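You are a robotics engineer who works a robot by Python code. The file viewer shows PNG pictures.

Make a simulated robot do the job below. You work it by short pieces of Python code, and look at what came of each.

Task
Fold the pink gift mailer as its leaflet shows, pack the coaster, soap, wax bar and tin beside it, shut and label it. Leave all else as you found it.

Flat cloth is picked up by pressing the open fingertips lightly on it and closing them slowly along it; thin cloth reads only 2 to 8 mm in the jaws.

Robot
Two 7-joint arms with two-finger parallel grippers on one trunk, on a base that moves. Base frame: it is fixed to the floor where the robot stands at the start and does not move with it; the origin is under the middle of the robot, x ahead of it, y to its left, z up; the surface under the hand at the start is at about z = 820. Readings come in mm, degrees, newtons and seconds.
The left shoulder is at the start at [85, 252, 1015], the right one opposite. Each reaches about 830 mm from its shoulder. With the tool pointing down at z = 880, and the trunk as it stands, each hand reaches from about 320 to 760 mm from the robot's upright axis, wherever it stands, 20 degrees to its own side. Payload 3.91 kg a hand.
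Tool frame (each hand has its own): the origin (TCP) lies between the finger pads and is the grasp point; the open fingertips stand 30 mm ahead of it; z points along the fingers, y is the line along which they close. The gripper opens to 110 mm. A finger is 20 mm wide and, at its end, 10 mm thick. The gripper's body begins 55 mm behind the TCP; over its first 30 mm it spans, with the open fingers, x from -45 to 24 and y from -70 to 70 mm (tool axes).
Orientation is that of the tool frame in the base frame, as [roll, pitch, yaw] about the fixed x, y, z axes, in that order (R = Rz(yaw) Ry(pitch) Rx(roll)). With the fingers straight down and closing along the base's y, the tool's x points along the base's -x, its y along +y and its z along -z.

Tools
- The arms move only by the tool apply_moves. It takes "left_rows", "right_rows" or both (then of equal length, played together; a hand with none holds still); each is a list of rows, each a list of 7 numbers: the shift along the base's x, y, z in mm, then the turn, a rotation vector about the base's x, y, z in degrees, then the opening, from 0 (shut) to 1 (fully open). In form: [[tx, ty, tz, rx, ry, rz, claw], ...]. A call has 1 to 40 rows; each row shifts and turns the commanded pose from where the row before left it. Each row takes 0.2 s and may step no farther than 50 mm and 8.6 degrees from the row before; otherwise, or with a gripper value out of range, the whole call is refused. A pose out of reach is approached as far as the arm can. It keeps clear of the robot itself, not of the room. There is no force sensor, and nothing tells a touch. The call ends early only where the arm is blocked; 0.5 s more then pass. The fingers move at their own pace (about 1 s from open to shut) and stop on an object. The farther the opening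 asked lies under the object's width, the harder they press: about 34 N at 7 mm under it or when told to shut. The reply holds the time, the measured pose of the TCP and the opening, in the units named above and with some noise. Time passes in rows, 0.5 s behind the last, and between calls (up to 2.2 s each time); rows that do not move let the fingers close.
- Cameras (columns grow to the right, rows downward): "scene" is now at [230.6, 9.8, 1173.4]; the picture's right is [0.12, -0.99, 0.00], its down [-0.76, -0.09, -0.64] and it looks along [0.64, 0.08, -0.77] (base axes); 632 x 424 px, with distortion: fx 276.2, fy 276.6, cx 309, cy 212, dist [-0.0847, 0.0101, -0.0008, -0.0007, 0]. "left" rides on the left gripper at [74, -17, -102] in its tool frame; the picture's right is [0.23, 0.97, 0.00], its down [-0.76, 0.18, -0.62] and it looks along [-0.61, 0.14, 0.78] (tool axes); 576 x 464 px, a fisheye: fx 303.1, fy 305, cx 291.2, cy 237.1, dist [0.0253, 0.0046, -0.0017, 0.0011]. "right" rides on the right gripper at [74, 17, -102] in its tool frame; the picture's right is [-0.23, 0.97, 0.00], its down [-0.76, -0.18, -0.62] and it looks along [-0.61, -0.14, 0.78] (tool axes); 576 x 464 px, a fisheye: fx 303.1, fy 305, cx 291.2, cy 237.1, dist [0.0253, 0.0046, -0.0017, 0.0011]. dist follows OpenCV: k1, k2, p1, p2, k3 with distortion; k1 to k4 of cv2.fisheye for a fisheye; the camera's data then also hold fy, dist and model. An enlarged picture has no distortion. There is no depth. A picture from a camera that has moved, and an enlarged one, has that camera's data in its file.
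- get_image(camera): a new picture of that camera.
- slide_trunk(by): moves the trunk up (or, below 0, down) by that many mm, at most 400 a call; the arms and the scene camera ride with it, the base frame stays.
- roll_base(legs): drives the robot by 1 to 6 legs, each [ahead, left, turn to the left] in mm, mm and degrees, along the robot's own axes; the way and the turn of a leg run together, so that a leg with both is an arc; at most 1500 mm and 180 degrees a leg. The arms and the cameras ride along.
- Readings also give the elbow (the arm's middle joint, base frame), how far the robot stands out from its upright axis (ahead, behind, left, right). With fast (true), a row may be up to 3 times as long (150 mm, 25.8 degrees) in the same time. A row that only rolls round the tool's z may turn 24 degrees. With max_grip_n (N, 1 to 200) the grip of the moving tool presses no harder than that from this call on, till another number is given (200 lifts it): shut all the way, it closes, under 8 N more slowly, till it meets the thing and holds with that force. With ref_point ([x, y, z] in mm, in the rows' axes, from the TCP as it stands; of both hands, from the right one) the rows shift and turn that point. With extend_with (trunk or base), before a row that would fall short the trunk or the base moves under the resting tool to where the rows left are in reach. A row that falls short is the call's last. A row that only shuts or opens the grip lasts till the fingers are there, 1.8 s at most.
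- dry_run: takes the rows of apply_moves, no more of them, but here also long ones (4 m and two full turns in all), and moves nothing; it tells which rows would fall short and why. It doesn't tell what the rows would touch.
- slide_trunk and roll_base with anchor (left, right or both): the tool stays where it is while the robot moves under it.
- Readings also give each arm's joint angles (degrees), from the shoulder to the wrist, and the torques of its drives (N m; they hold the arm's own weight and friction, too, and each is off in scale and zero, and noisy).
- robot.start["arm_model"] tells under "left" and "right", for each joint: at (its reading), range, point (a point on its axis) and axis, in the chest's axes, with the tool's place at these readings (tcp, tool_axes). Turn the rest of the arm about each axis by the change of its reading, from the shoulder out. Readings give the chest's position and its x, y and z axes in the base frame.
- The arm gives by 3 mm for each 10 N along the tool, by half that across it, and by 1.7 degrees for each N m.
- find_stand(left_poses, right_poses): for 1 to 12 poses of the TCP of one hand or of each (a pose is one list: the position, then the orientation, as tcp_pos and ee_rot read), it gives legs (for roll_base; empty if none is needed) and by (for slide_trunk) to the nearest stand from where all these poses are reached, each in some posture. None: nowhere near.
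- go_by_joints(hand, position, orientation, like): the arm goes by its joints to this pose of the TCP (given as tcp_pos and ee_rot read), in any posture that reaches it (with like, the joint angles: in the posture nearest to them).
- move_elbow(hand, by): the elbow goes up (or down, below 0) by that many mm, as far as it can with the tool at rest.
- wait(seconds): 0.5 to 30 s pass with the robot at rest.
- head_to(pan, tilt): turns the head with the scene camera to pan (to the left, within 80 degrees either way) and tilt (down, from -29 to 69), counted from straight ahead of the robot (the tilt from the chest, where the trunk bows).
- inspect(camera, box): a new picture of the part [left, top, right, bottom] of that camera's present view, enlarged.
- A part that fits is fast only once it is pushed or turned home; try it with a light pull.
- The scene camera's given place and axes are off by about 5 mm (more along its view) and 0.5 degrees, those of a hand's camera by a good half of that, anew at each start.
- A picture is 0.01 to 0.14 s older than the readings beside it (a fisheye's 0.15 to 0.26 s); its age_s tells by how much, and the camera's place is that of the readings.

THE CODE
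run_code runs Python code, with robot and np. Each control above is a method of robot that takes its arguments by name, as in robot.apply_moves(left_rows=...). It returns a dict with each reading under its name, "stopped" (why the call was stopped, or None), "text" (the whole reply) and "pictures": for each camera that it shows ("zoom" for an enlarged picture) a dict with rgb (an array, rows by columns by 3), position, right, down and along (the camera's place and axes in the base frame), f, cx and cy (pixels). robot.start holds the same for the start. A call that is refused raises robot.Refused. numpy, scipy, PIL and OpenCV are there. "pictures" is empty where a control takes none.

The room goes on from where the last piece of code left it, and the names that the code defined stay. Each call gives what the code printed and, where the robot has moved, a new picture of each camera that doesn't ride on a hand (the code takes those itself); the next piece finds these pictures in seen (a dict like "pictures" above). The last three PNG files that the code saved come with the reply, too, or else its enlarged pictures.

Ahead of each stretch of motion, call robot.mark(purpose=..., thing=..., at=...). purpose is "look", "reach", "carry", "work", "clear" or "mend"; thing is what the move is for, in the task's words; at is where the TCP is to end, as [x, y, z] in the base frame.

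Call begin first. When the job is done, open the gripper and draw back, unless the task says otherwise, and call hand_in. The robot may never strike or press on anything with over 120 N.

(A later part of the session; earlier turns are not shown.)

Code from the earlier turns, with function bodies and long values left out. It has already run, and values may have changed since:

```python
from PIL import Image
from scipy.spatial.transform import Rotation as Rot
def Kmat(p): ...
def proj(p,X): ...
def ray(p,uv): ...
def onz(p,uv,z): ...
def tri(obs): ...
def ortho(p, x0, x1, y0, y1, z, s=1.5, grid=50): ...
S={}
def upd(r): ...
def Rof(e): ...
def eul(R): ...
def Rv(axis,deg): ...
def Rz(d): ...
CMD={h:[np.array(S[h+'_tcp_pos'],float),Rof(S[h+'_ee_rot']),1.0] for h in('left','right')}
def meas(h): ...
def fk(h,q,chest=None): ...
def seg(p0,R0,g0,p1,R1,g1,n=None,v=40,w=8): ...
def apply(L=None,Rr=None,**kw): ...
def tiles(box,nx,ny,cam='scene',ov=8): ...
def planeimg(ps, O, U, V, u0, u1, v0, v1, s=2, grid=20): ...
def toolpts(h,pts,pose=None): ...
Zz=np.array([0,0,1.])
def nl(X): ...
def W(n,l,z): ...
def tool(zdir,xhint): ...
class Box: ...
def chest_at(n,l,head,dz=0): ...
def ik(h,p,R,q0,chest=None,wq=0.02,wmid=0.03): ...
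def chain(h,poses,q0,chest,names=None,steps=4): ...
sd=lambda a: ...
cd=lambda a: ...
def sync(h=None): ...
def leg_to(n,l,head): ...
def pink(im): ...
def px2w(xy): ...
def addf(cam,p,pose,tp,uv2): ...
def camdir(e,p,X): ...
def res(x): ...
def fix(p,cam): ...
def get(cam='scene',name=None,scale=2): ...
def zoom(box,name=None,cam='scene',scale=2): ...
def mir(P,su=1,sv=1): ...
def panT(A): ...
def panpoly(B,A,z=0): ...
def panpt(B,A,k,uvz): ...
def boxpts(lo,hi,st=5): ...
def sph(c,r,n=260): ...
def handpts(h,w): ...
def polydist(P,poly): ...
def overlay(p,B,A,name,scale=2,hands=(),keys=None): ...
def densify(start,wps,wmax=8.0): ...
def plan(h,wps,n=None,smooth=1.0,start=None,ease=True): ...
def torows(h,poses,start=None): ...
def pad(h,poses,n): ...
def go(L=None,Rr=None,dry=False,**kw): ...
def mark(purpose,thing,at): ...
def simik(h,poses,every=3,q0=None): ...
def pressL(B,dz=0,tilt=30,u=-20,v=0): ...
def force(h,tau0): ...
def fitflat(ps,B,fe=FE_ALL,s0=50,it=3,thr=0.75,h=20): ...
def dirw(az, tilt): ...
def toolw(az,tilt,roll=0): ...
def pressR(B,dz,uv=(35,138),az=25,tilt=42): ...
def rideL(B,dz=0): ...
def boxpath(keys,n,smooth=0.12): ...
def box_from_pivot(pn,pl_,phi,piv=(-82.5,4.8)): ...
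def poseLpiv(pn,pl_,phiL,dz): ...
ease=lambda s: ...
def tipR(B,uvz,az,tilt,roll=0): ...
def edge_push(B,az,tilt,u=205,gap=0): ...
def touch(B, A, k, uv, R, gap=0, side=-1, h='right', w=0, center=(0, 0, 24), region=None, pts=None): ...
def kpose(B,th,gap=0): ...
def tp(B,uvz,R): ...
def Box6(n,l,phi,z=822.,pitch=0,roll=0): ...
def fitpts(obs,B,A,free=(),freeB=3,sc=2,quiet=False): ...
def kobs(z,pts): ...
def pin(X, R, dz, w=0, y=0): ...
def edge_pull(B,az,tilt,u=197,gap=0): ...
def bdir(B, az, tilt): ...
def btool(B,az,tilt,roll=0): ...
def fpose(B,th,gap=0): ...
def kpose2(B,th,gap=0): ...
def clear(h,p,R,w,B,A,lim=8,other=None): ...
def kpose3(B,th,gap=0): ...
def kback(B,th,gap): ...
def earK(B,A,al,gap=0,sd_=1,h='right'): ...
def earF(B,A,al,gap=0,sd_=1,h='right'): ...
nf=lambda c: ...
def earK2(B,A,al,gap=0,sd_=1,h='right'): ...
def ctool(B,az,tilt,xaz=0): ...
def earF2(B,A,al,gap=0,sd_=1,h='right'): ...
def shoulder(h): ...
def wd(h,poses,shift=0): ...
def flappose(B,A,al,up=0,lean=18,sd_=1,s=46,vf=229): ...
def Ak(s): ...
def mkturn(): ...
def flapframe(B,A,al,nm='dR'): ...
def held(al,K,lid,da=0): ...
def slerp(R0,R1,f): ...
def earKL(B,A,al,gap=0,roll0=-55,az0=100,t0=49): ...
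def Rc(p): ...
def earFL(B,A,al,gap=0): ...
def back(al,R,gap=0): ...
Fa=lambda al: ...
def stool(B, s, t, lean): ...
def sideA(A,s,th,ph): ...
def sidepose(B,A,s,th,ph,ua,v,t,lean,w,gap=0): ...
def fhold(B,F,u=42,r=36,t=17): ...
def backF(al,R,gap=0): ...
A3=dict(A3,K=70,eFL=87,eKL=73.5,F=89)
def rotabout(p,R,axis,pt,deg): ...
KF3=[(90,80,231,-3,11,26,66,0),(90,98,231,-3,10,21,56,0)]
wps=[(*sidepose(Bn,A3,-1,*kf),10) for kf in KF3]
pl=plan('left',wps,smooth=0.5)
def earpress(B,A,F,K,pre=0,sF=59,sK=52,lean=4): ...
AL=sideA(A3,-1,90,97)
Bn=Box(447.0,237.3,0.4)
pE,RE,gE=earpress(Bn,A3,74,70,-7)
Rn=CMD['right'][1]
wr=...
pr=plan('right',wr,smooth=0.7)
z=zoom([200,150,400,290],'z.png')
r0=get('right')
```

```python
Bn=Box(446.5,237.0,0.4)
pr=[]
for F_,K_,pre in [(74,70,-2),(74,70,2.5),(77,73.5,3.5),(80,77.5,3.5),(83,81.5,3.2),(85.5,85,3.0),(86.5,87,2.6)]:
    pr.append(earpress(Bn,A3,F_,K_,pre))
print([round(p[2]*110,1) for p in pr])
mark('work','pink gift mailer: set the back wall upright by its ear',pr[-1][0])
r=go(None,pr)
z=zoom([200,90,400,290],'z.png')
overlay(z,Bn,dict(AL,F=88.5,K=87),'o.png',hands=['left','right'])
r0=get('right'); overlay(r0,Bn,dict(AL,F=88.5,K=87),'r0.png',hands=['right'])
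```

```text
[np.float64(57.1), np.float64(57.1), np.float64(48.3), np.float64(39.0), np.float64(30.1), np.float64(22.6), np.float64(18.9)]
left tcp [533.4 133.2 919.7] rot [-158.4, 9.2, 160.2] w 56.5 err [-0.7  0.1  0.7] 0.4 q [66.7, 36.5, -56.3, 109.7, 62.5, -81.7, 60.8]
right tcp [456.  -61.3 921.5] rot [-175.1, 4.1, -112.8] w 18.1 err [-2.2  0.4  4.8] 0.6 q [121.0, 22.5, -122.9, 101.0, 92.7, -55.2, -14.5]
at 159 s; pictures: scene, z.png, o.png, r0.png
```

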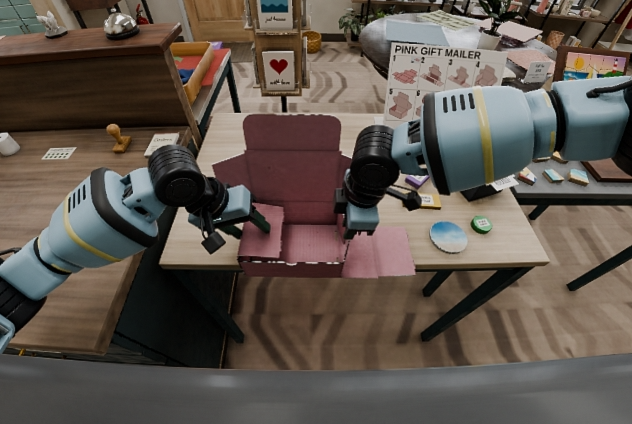

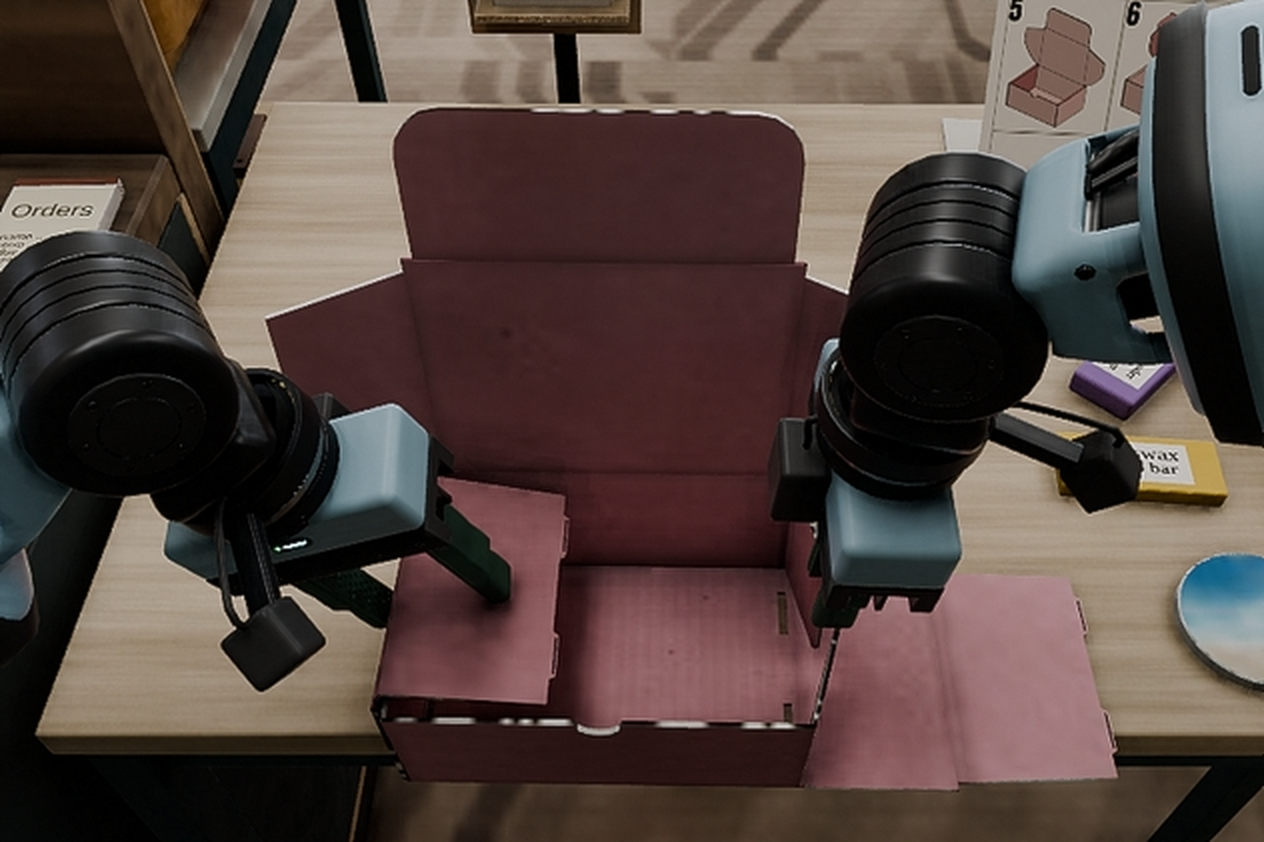

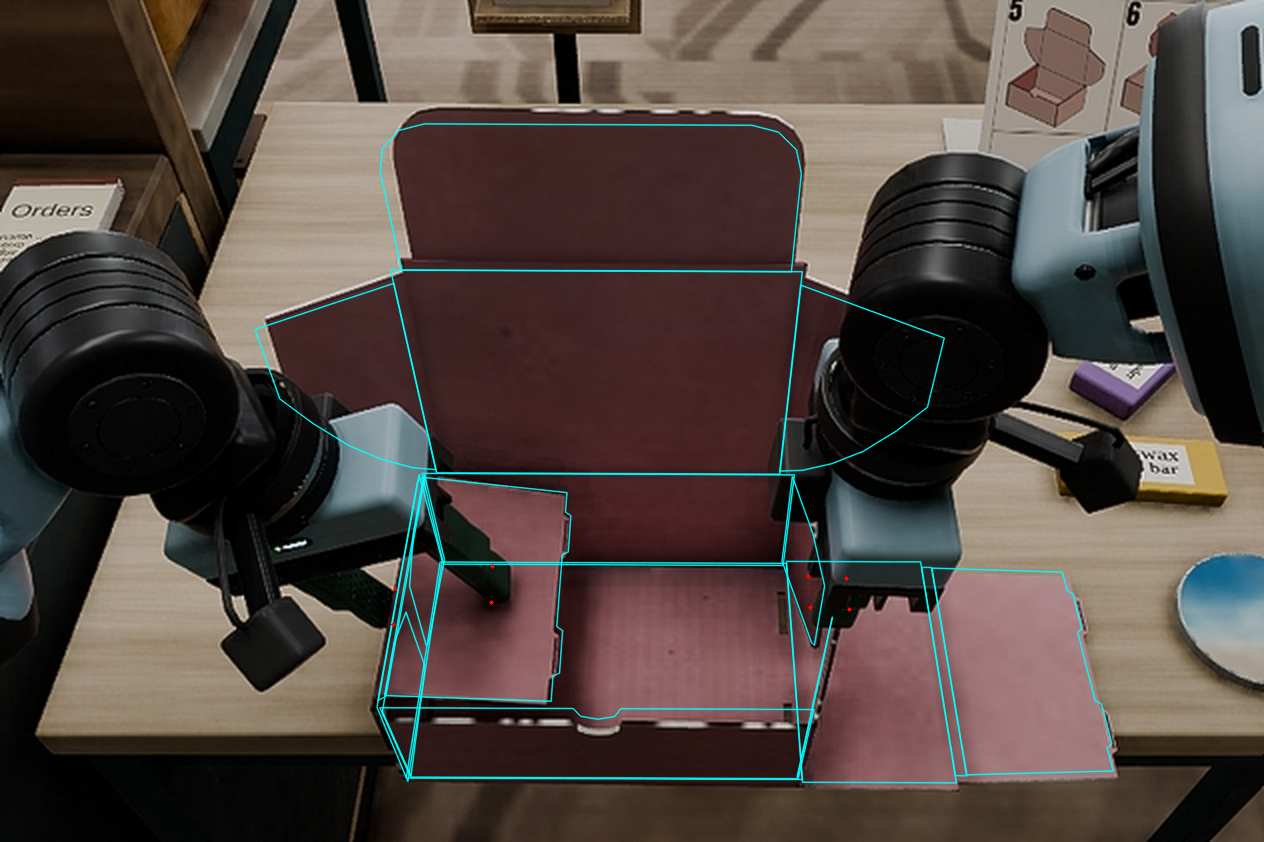

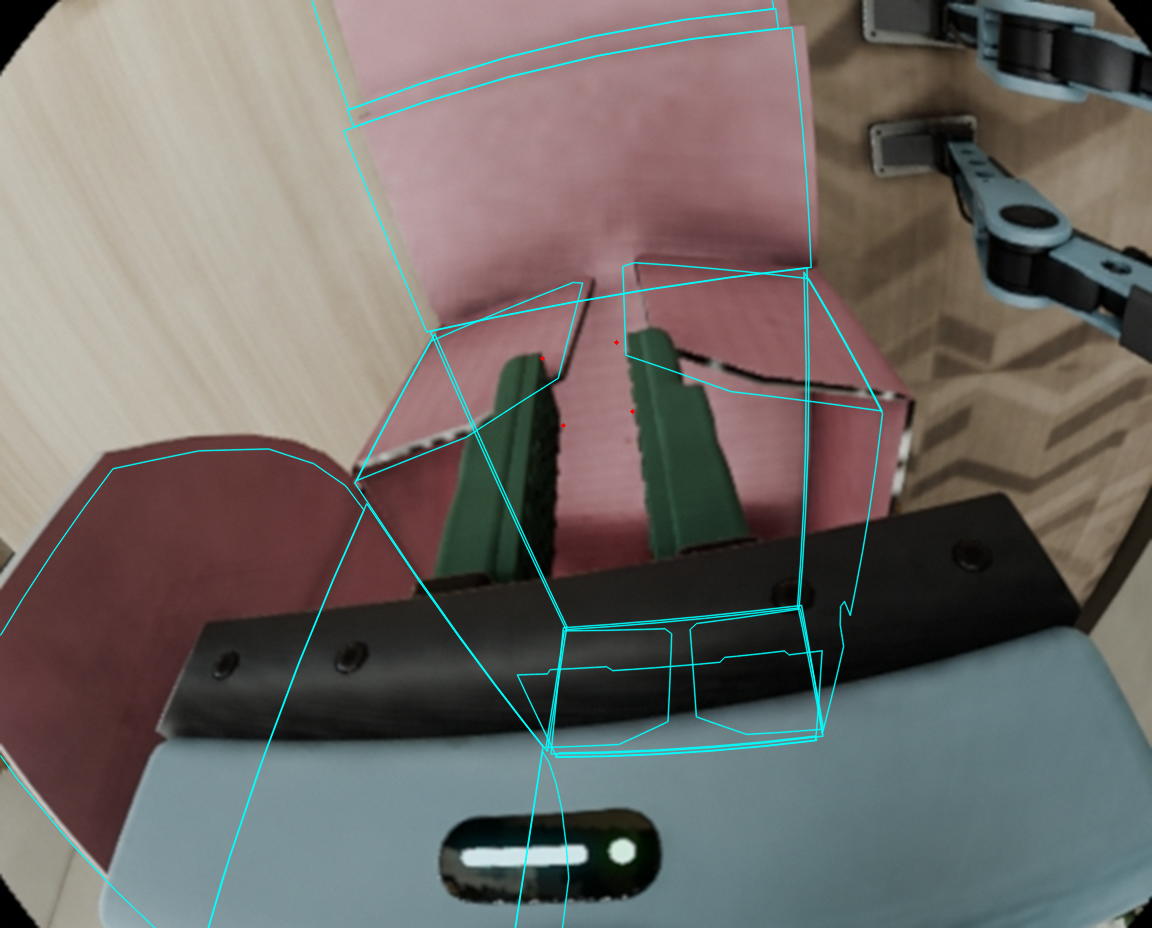

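```python
obs=kobs(z,[('iL',(-266,-63.5,-2),(546,703)),('iL',(-266,63.5,-2),(565,494)),('F',(-101,-148,-1),(381,719)),('F',(101,-148,-1),(816,726)),('base',(-102,-69,-2),(406,780)),('base',(101,68),(785,568)),
 ('base',(96.7,36),(783,612)),('lid',(-93,283.5),(400,259)),('lid',(93,283.5),(807,263)),('dL',(-162.5,251),(265,320)),
 ('iR',(266,-63.5),(1117,777)),('iR',(266,63.5),(1068,577)),('oR',(183,-70.5),(958,790))])
obs+=kobs(r0,[('F',(101,-148,-1),(912,397)),('K',(101,148,-1),(354,468)),('eKR',(165,130,-1),(562,378)),('oR',(183,-70.5),(806,27))])
B6,A6=fitpts(obs,Bn,dict(AL,F=85,K=85),free=['F','K','lid','oL','iL','eKR','dL'],freeB=3)
overlay(z,B6,A6,'o.png',hands=['left','right']); overlay(r0,B6,A6,'r0.png',hands=['right'])
l0=get('left'); overlay(l0,B6,A6,'l0.png',hands=['left'])
pm,Rm=meas('left'); w=S['left_gripper_width']; print('in',B6.inv(pm+Rm@[0,-w/2,30]).round(1),'out',B6.inv(pm+Rm@[0,w/2,30]).round(1))
```

```text
Box(445.3,235.2,1.09,822.0) pitch 0.0 roll 0.0 {'K': 86.0, 'lid': -1.7, 'F': 84.8, 'eFL': 89.1, 'eFR': 75.0, 'eKR': 79.6, 'eKL': 89.1, 'dR': 5.8, 'dL': 3.2, 'oL': 87.8, 'rL': 48.5, 'iL': 52.7} res [0.1 0.1 0.8 0.3 2.2 1.5 0.6 0.3 0.2 0.5 0.7 0.5 0.9 2.2 2.3 0.4 1.6]
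in [-57.1  -1.5  80.4] out [-109.8   -1.9   59.9]
at 159 s; pictures: o.png, r0.png, l0.png
```

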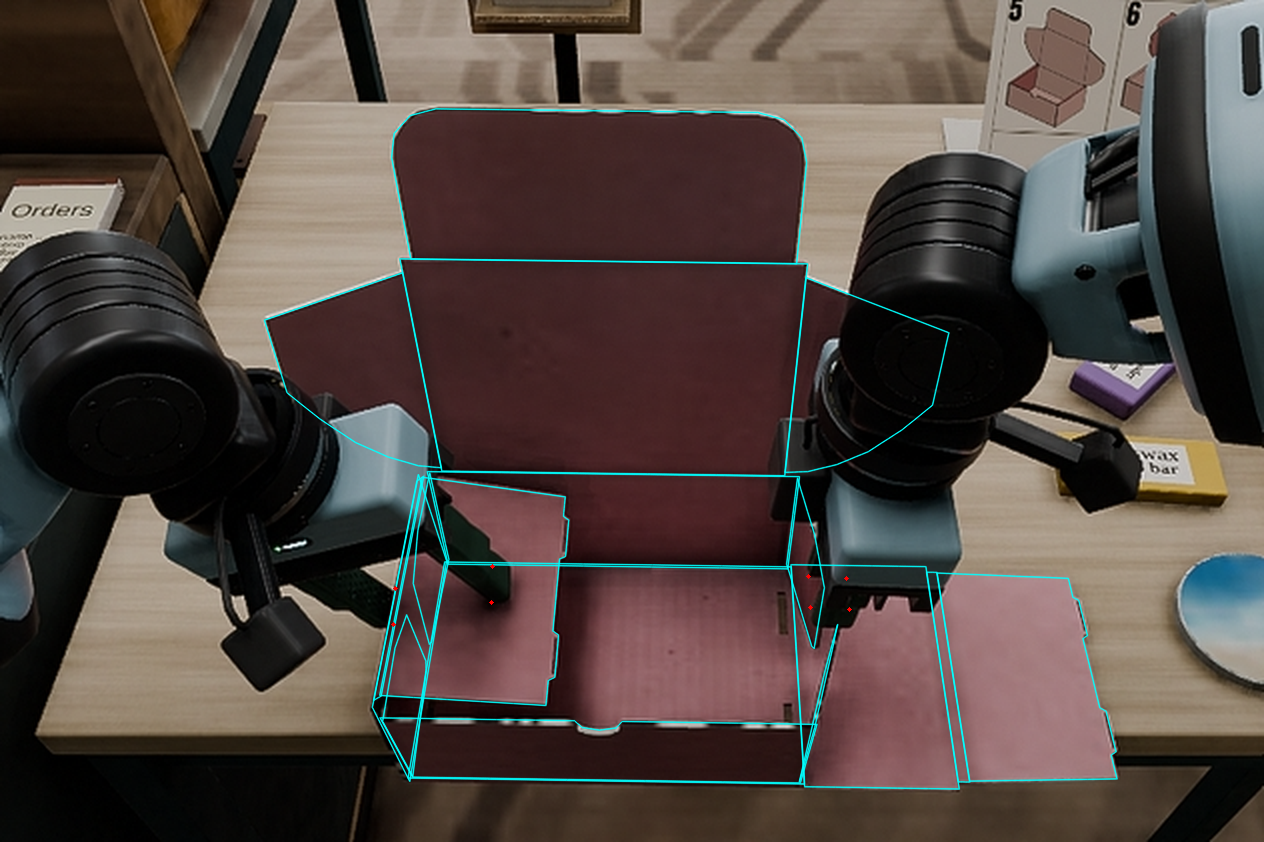

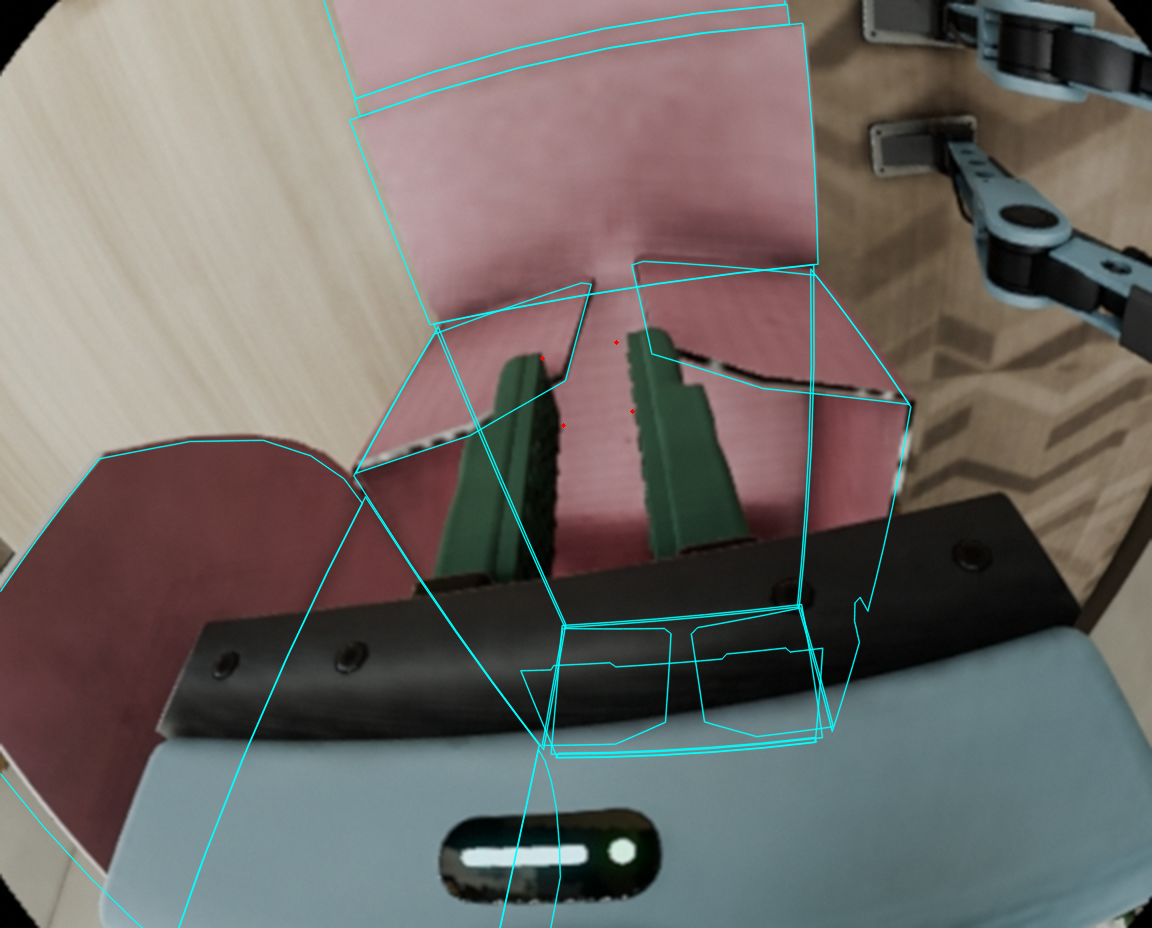

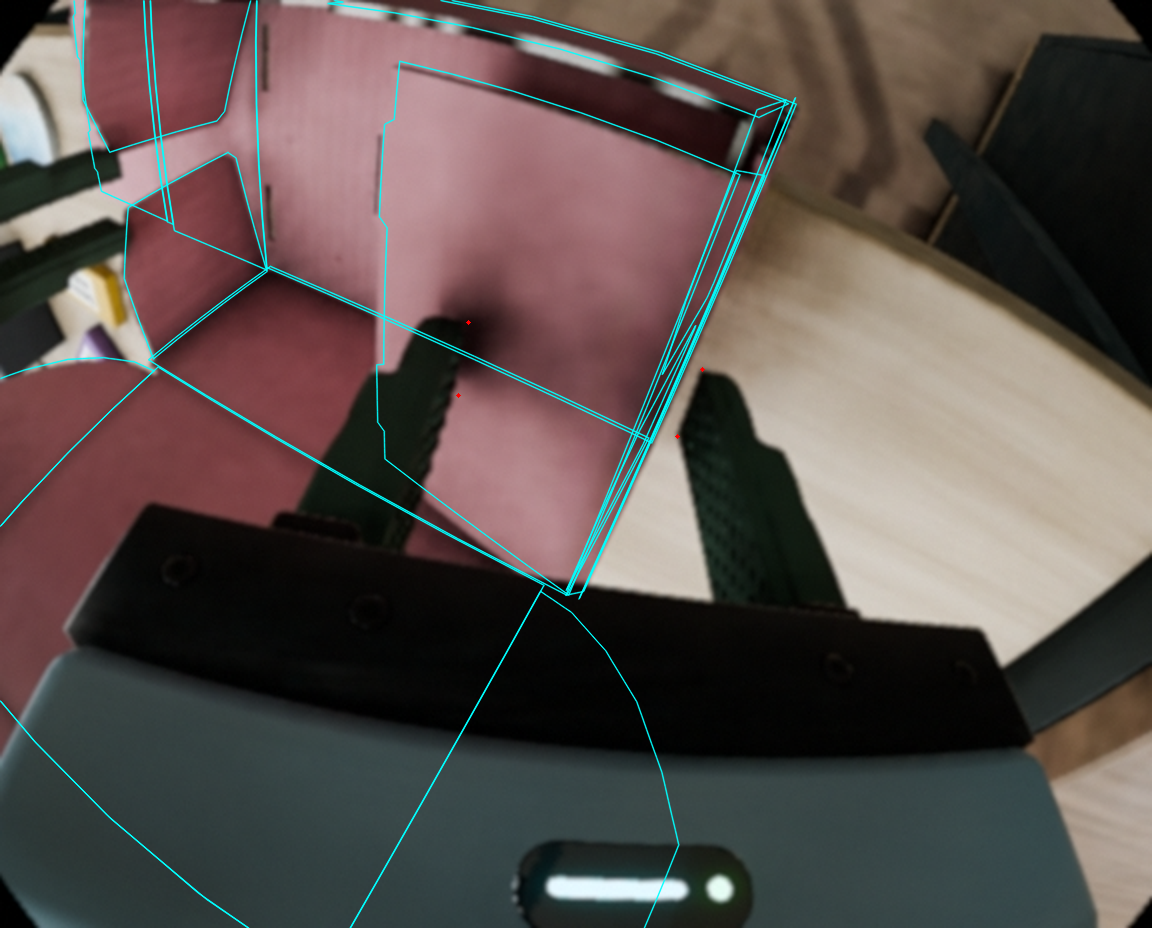

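```python
Bn=Box(445.3,235.8,1.05); A3=dict(A3,K=88,F=88,eKR=79.6,lid=-1.7)
p_,R_,g_=earpress(Bn,A3,88.8,88.8,4.0)
print(Bn.inv(p_)-Bn.inv(CMD['right'][0]),g_*110)
pR=CMD['right'][0]+Bn.d(0,-0.3,-2.6); pr=[(CMD['right'][0]+0.5*(pR-CMD['right'][0]),CMD['right'][1],15.5/110),(pR,CMD['right'][1],12.2/110)]
KF4=[(89.5,118,231,-2,10,15,49,0.4),(90,140,232,-2,10,8,39,0.4),(90,158,233,-2,10,3,26,0.4),(90,170,234,-2,10,0,17,0.4)]
wps=[(*sidepose(Bn,A3,-1,*kf),10) for kf in KF4]
for kf,wp in zip(KF4,wps):
    p,R,g=wp[:3]; w=kf[6]
    print(kf[:2],'in',Bn.inv(p+R@[0,-w/2,30]).round(1),'out',Bn.inv(p+R@[0,w/2,30]).round(1),{k:v for k,v in clear('left',p,R,w,Bn,sideA(A3,-1,kf[0],kf[1]),lim=12).items() if k[0]!='f'})
pl=[tuple(CMD['left'])]+plan('left',wps,smooth=0.5); print(len(pl),[round(a[2]*110) for a in pl])
mark('work','pink gift mailer: roll the left inner wall down, tabs to their slots',pl[-1][0])
r=go(pl,pr)
z=zoom([200,150,360,290],'z.png')
l0=get('left','l0.png')
```

```text
[ 0.29476703 -3.41484027 -3.33303216] 13.805206491991399
(89.5, 118) in [-59.   -1.7  64.5] out [-106.3   -1.7   51.8] {}
(90, 140) in [-66.9  -1.7  48.4] out [-105.6   -1.7   42.9] {}
(90, 158) in [-78.2  -1.7  38.4] out [-104.2   -1.7   37.1] {}
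(90, 170) in [-87.3  -1.7  33.7] out [-104.3   -1.7   33.7] {}
6 [56, 53, 47, 38, 25, 17]
left tcp [534.1 135.2 887.1] rot [179.9, 10.1, 156.2] w 16.6 err [-0.2 -0.   1.9] 0.2 q [72.2, 28.9, -67.2, 104.9, 50.8, -96.1, 64.7]
right tcp [456.6 -62.5 916.9] rot [-175.4, 4.3, -112.9] w 11.2 err [-1.4 -0.9  2.8] 0.4 q [120.6, 22.5, -122.9, 100.7, 92.8, -55.2, -14.8]
at 161 s; pictures: scene, z.png, l0.png
```

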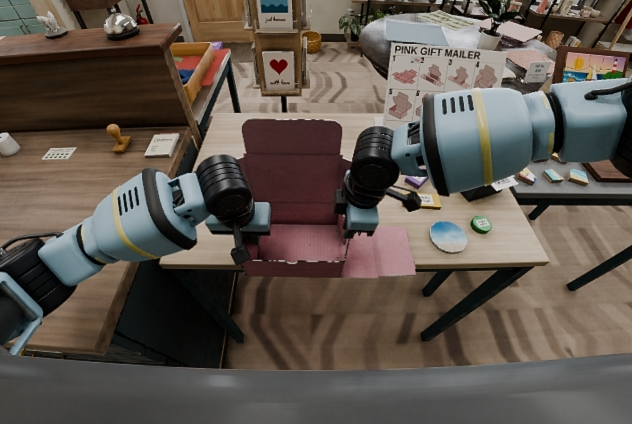

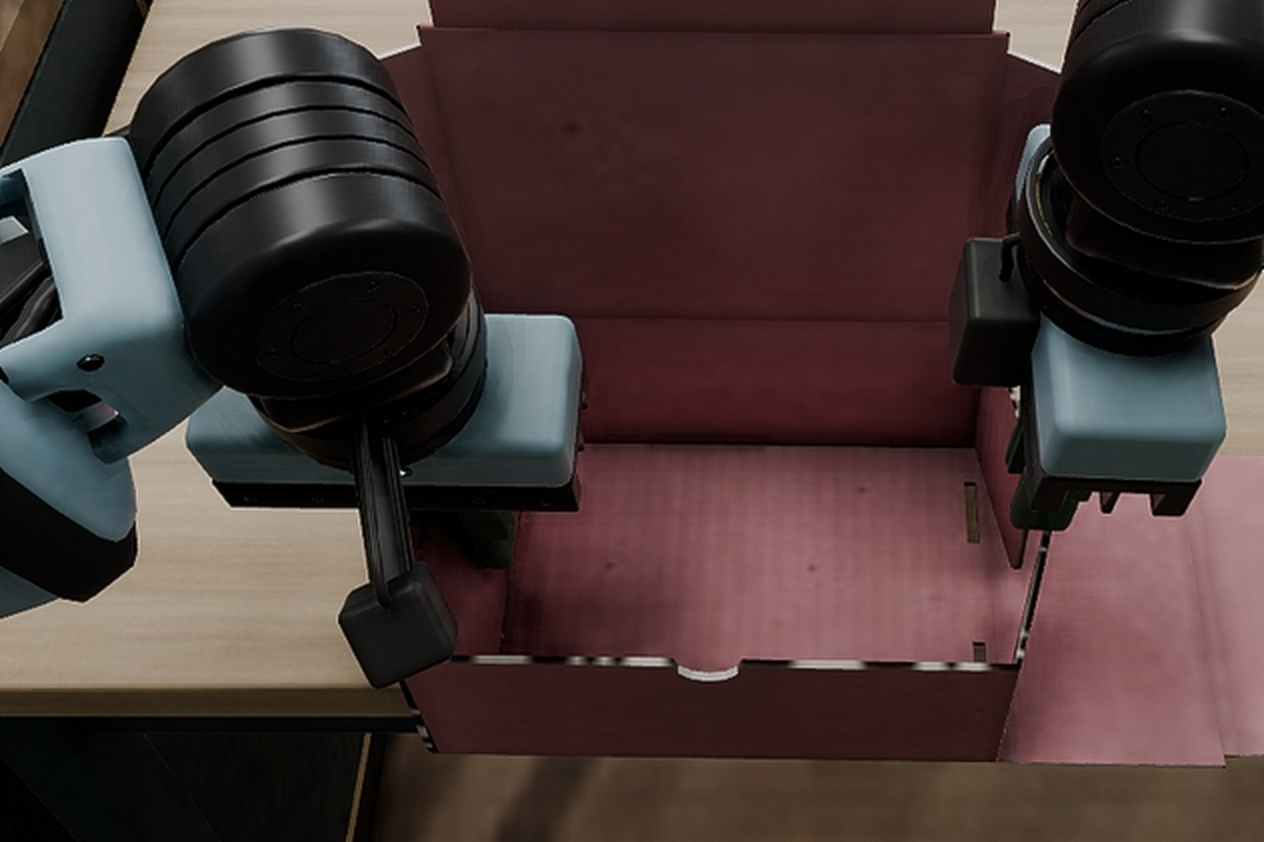

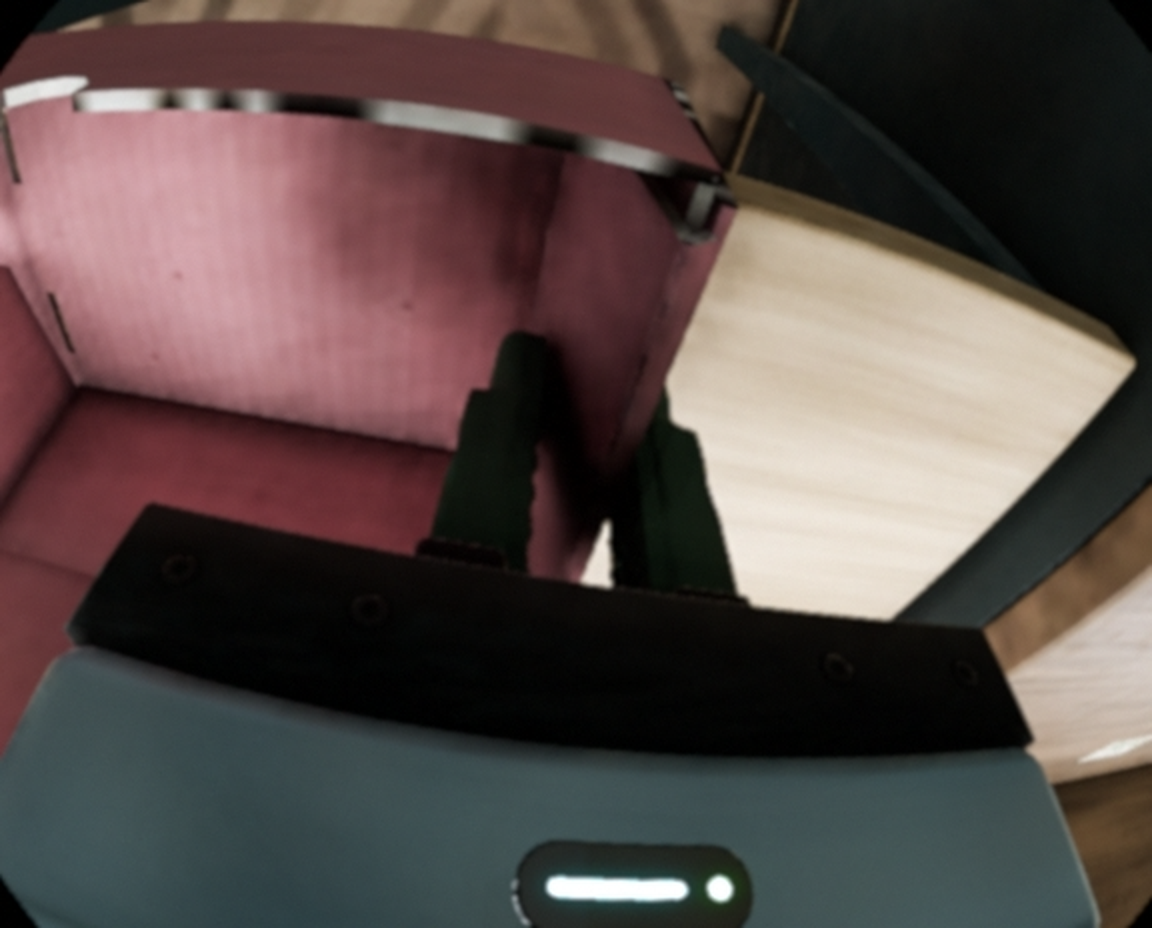

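```python
p0,R0,_=CMD['left']; u0=Bn.inv(p0)[0]; print(u0)
du=-100.2-u0
pl=[(p0+Bn.d(du*0.5,0,-0.5),R0,12/110),(p0+Bn.d(du,0,-1.5),R0,6/110),(p0+Bn.d(du,0,-3),R0,0),(p0+Bn.d(du,0,-5),R0,0),(p0+Bn.d(du,0,-7.5),R0,0),(p0+Bn.d(du,0,-9),R0,0)]
mark('work','pink gift mailer: press the left inner wall out and down until its tabs click',pl[-1][0])
r=go(pl,None,max_grip_n=14)
print(r['text'][:600])
z=zoom([220,190,320,280],'z.png')
l0=get('left','l0.png')
zl=zoom([190,30,400,240],'zl.png',cam='left')
```

```text
-95.79463377561895
left tcp [534.9 138.  883.6] rot [-179.9, 10.4, 156.0] w 9.2 err [-1.2 -1.2  7.4] 0.4 q [71.6, 29.6, -67.1, 105.0, 50.4, -95.2, 64.1]
right tcp [456.8 -62.1 917. ] rot [-175.5, 3.9, -112.8] w 11.8 err [-1.2 -0.5  2.9] 0.2 q [120.6, 22.2, -122.9, 100.3, 93.0, -55.5, -15.0]
time: 162.5
left_tcp_pos: [534.9, 138.0, 883.6]
left_ee_rot: [-179.9, 10.4, 156.0]
left_gripper_width: 9.2
left_joint angles: [71.6, 29.6, -67.1, 105.0, 50.4, -95.2, 64.1]
left_joint torques: [8.51, 1.23, 1.67, 1.11, 0.11, -0.06, 0.0]
left_elbow: [475.9, 457.2, 1030.2]
right_tcp_pos: [456.8, -62.1, 917.0]
right_ee_rot: [-175.5, 3.9, -112.8]
right_gripper_width: 11.8
right_joint angles: [120.6, 22.2, -122.9, 100.3, 93.0, -55.5, -15.0]
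right_joint torques: [15.08, -0.35, 5.14, -0.17, 0.0, 0.09, -0.22]
right_elbow: [242.5, -255.8, 1255.7]
left joints allow a turn about the tool's z of: [250.0, -1
at 163 s; pictures: scene, z.png, l0.png, zl.png
```

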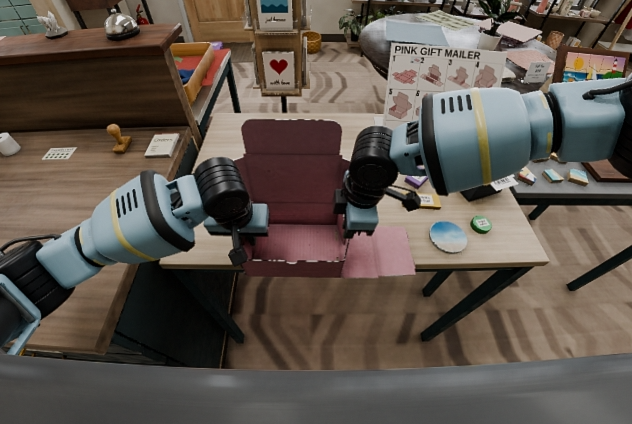

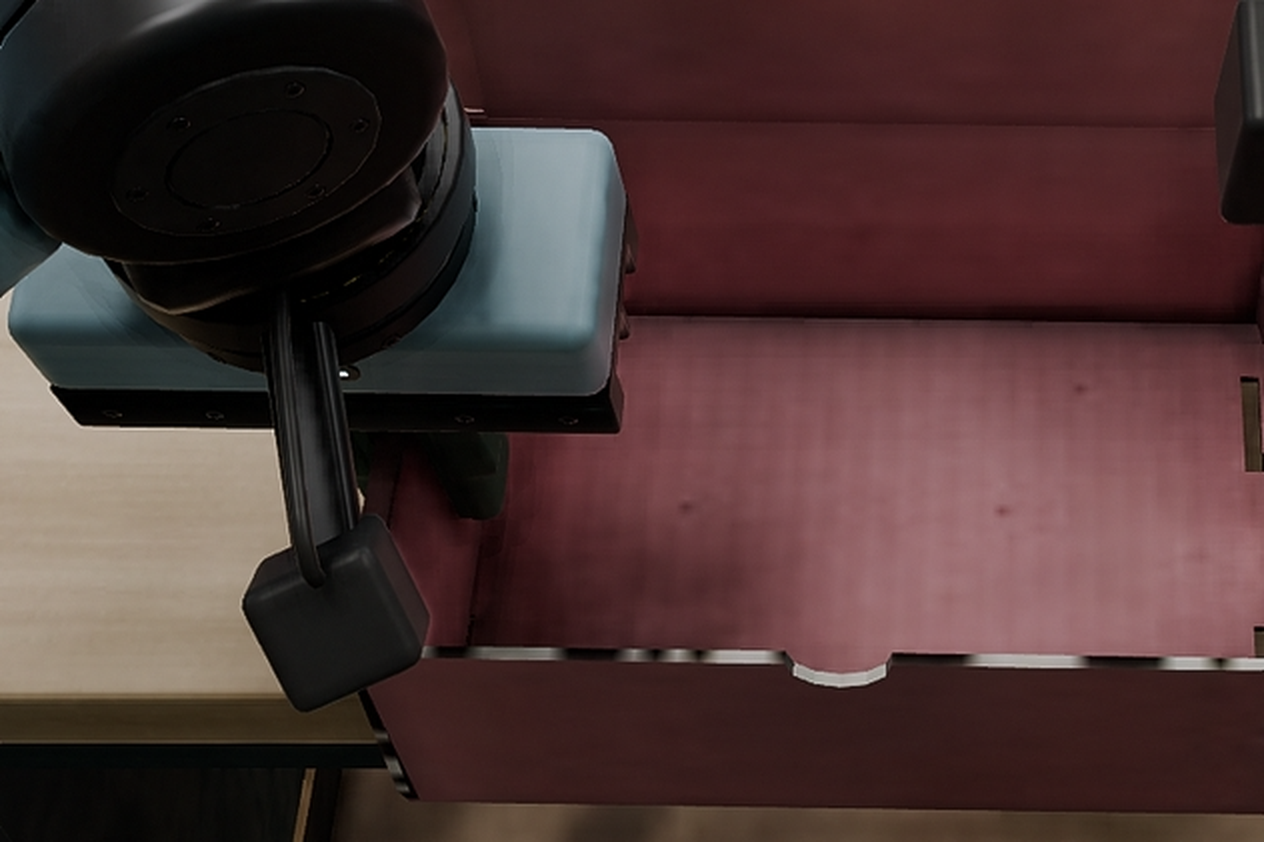

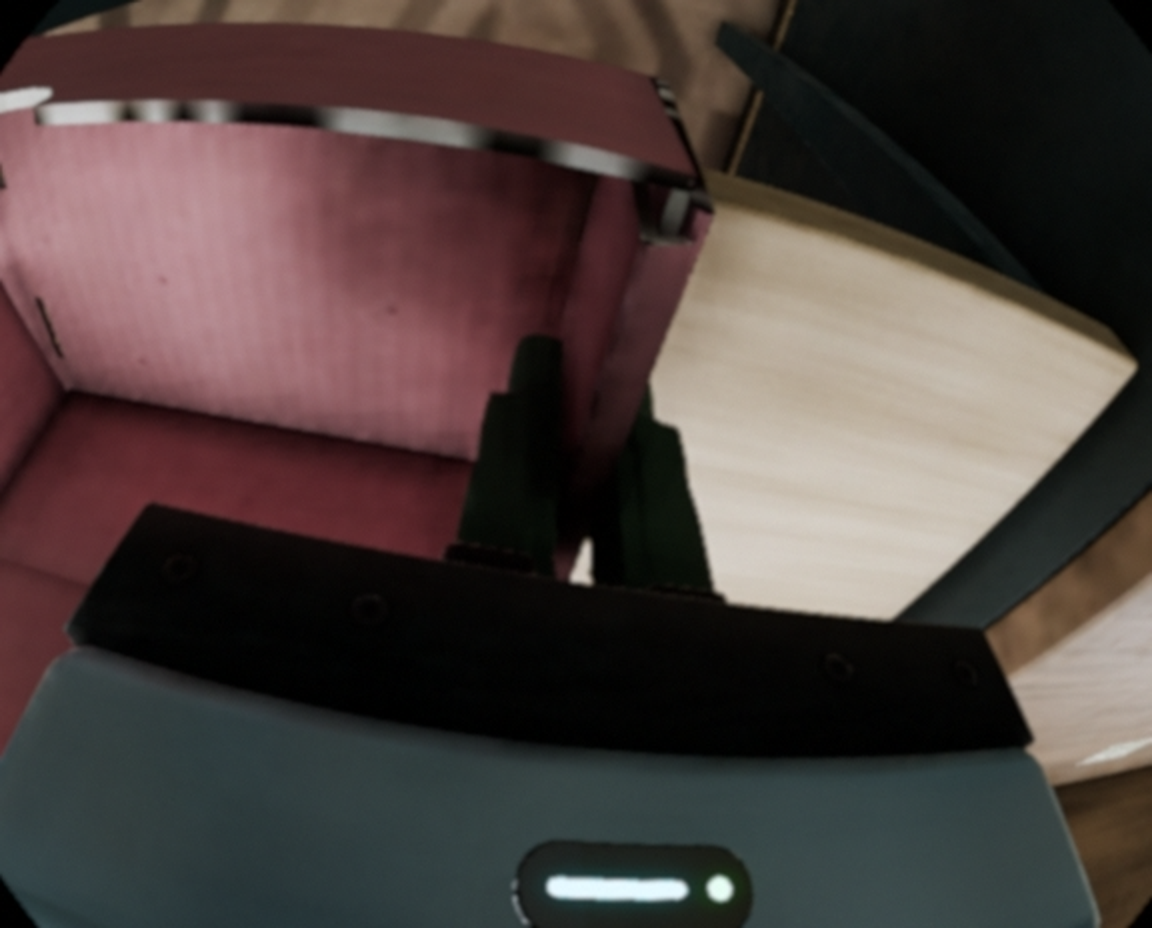

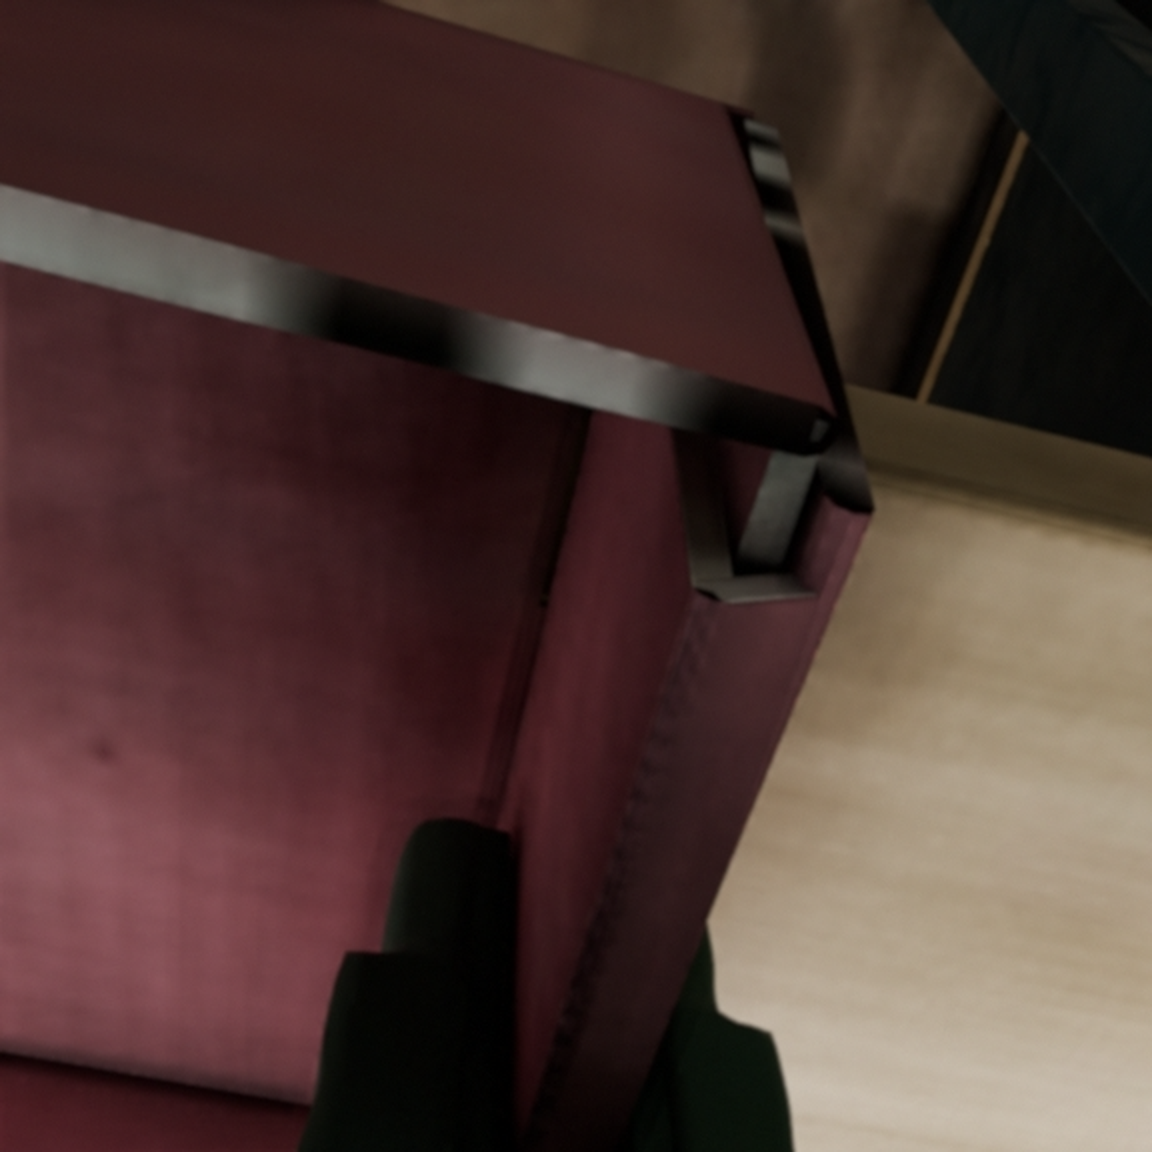

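```python
def bright(p,name,g=0.5,scale=2,n=3,cam=None,box=None):
    a=np.asarray(p['rgb']).astype(float)
    if box is not None:
        a=np.mean([np.asarray(robot.inspect(camera=cam,box=box)['pictures']['zoom']['rgb']).astype(float) for _ in range(n)],0)
    a=255*(a/255)**g; lo,hi=np.percentile(a,[1,99.5]); a=np.clip((a-lo)/(hi-lo),0,1)*255
    Image.fromarray(a.astype(np.uint8)).resize((a.shape[1]*scale,a.shape[0]*scale),Image.LANCZOS).save(name)
bright(zl,'b1.png',0.5,2,3,'left',[260,70,370,180])
bright(z,'b2.png',0.5,2,3,'scene',[228,225,288,280])
```

```text
at 163 s; pictures: b1.png, b2.png
```

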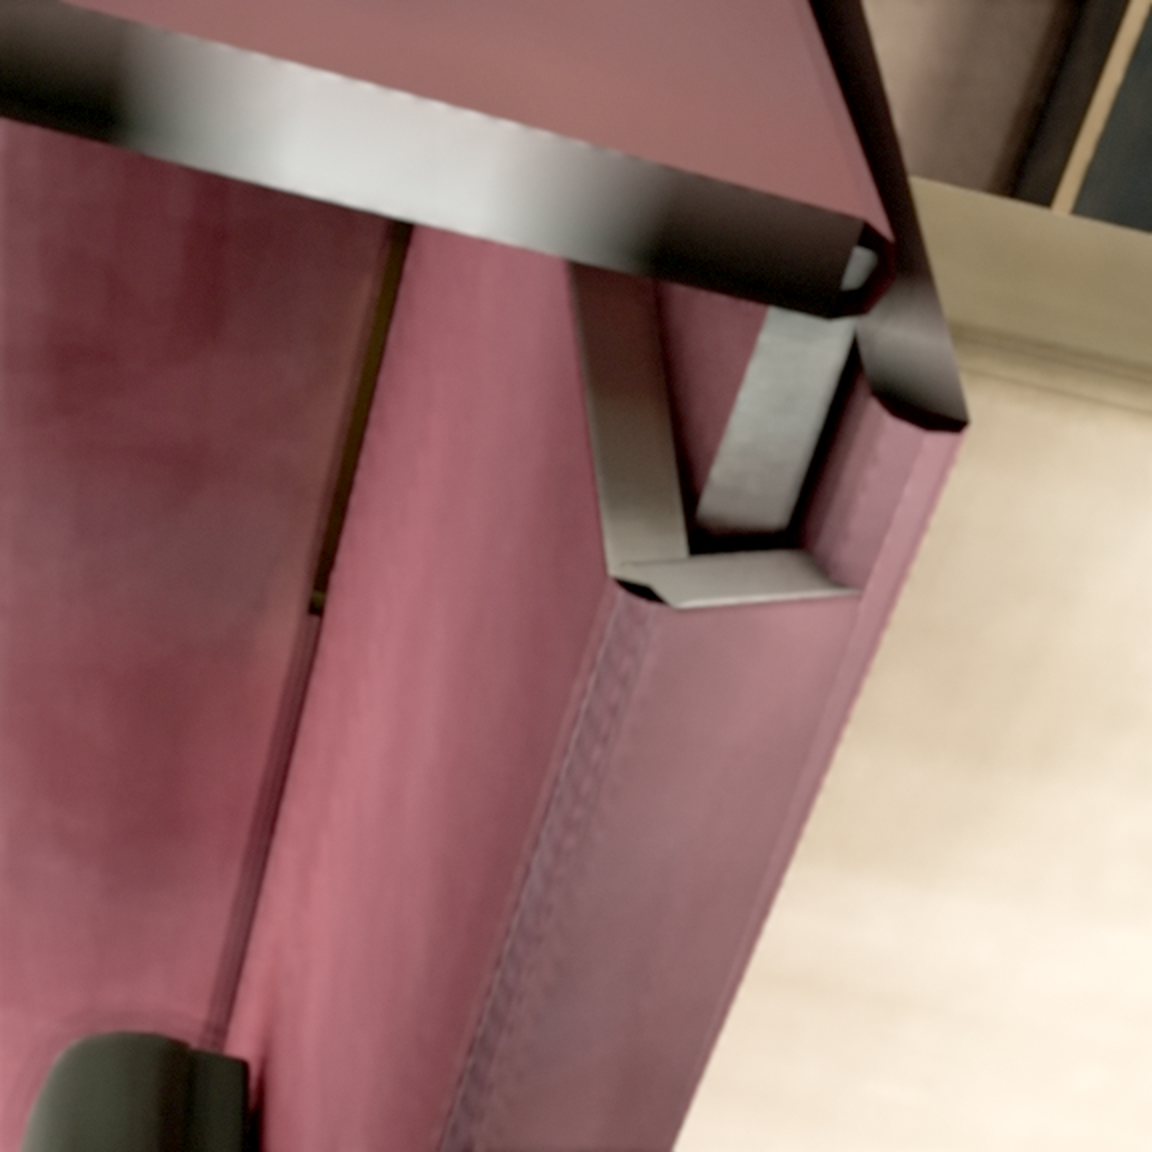

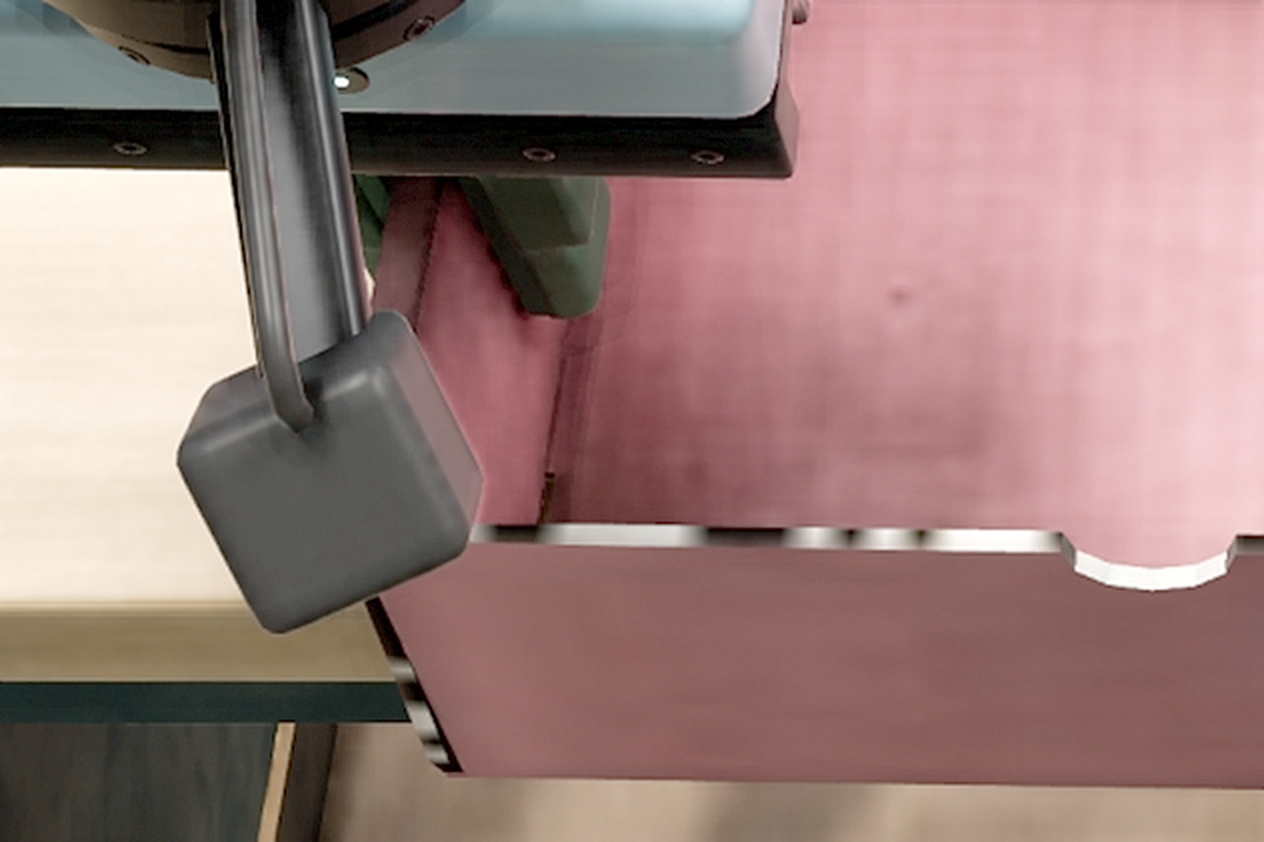

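```python
p0,R0,_=CMD['left']
pl=[(p0+Bn.d(0,0,-d),R0,0) for d in (2.5,5,7.5,10)]
r=go(pl,None)
print(S['left_joint torques'])
bright(zl,'b1.png',0.5,2,2,'left',[260,70,370,180])
```

```text
left tcp [535.4 139.6 873.7] rot [179.9, 10.7, 156.0] w 9.3 err [-0.7  0.4  7.5] 0.7 q [71.0, 29.5, -67.7, 104.3, 49.3, -94.3, 63.9]
right tcp [456.8 -62.1 916.9] rot [-175.4, 3.9, -112.8] w 11.7 err [-1.2 -0.5  2.8] 0.3 q [120.6, 22.2, -122.9, 100.4, 93.0, -55.5, -14.9]
[7.72, 1.0, 2.1, 0.94, 0.24, 0.33, -0.06]
at 164 s; pictures: scene, b1.png
```

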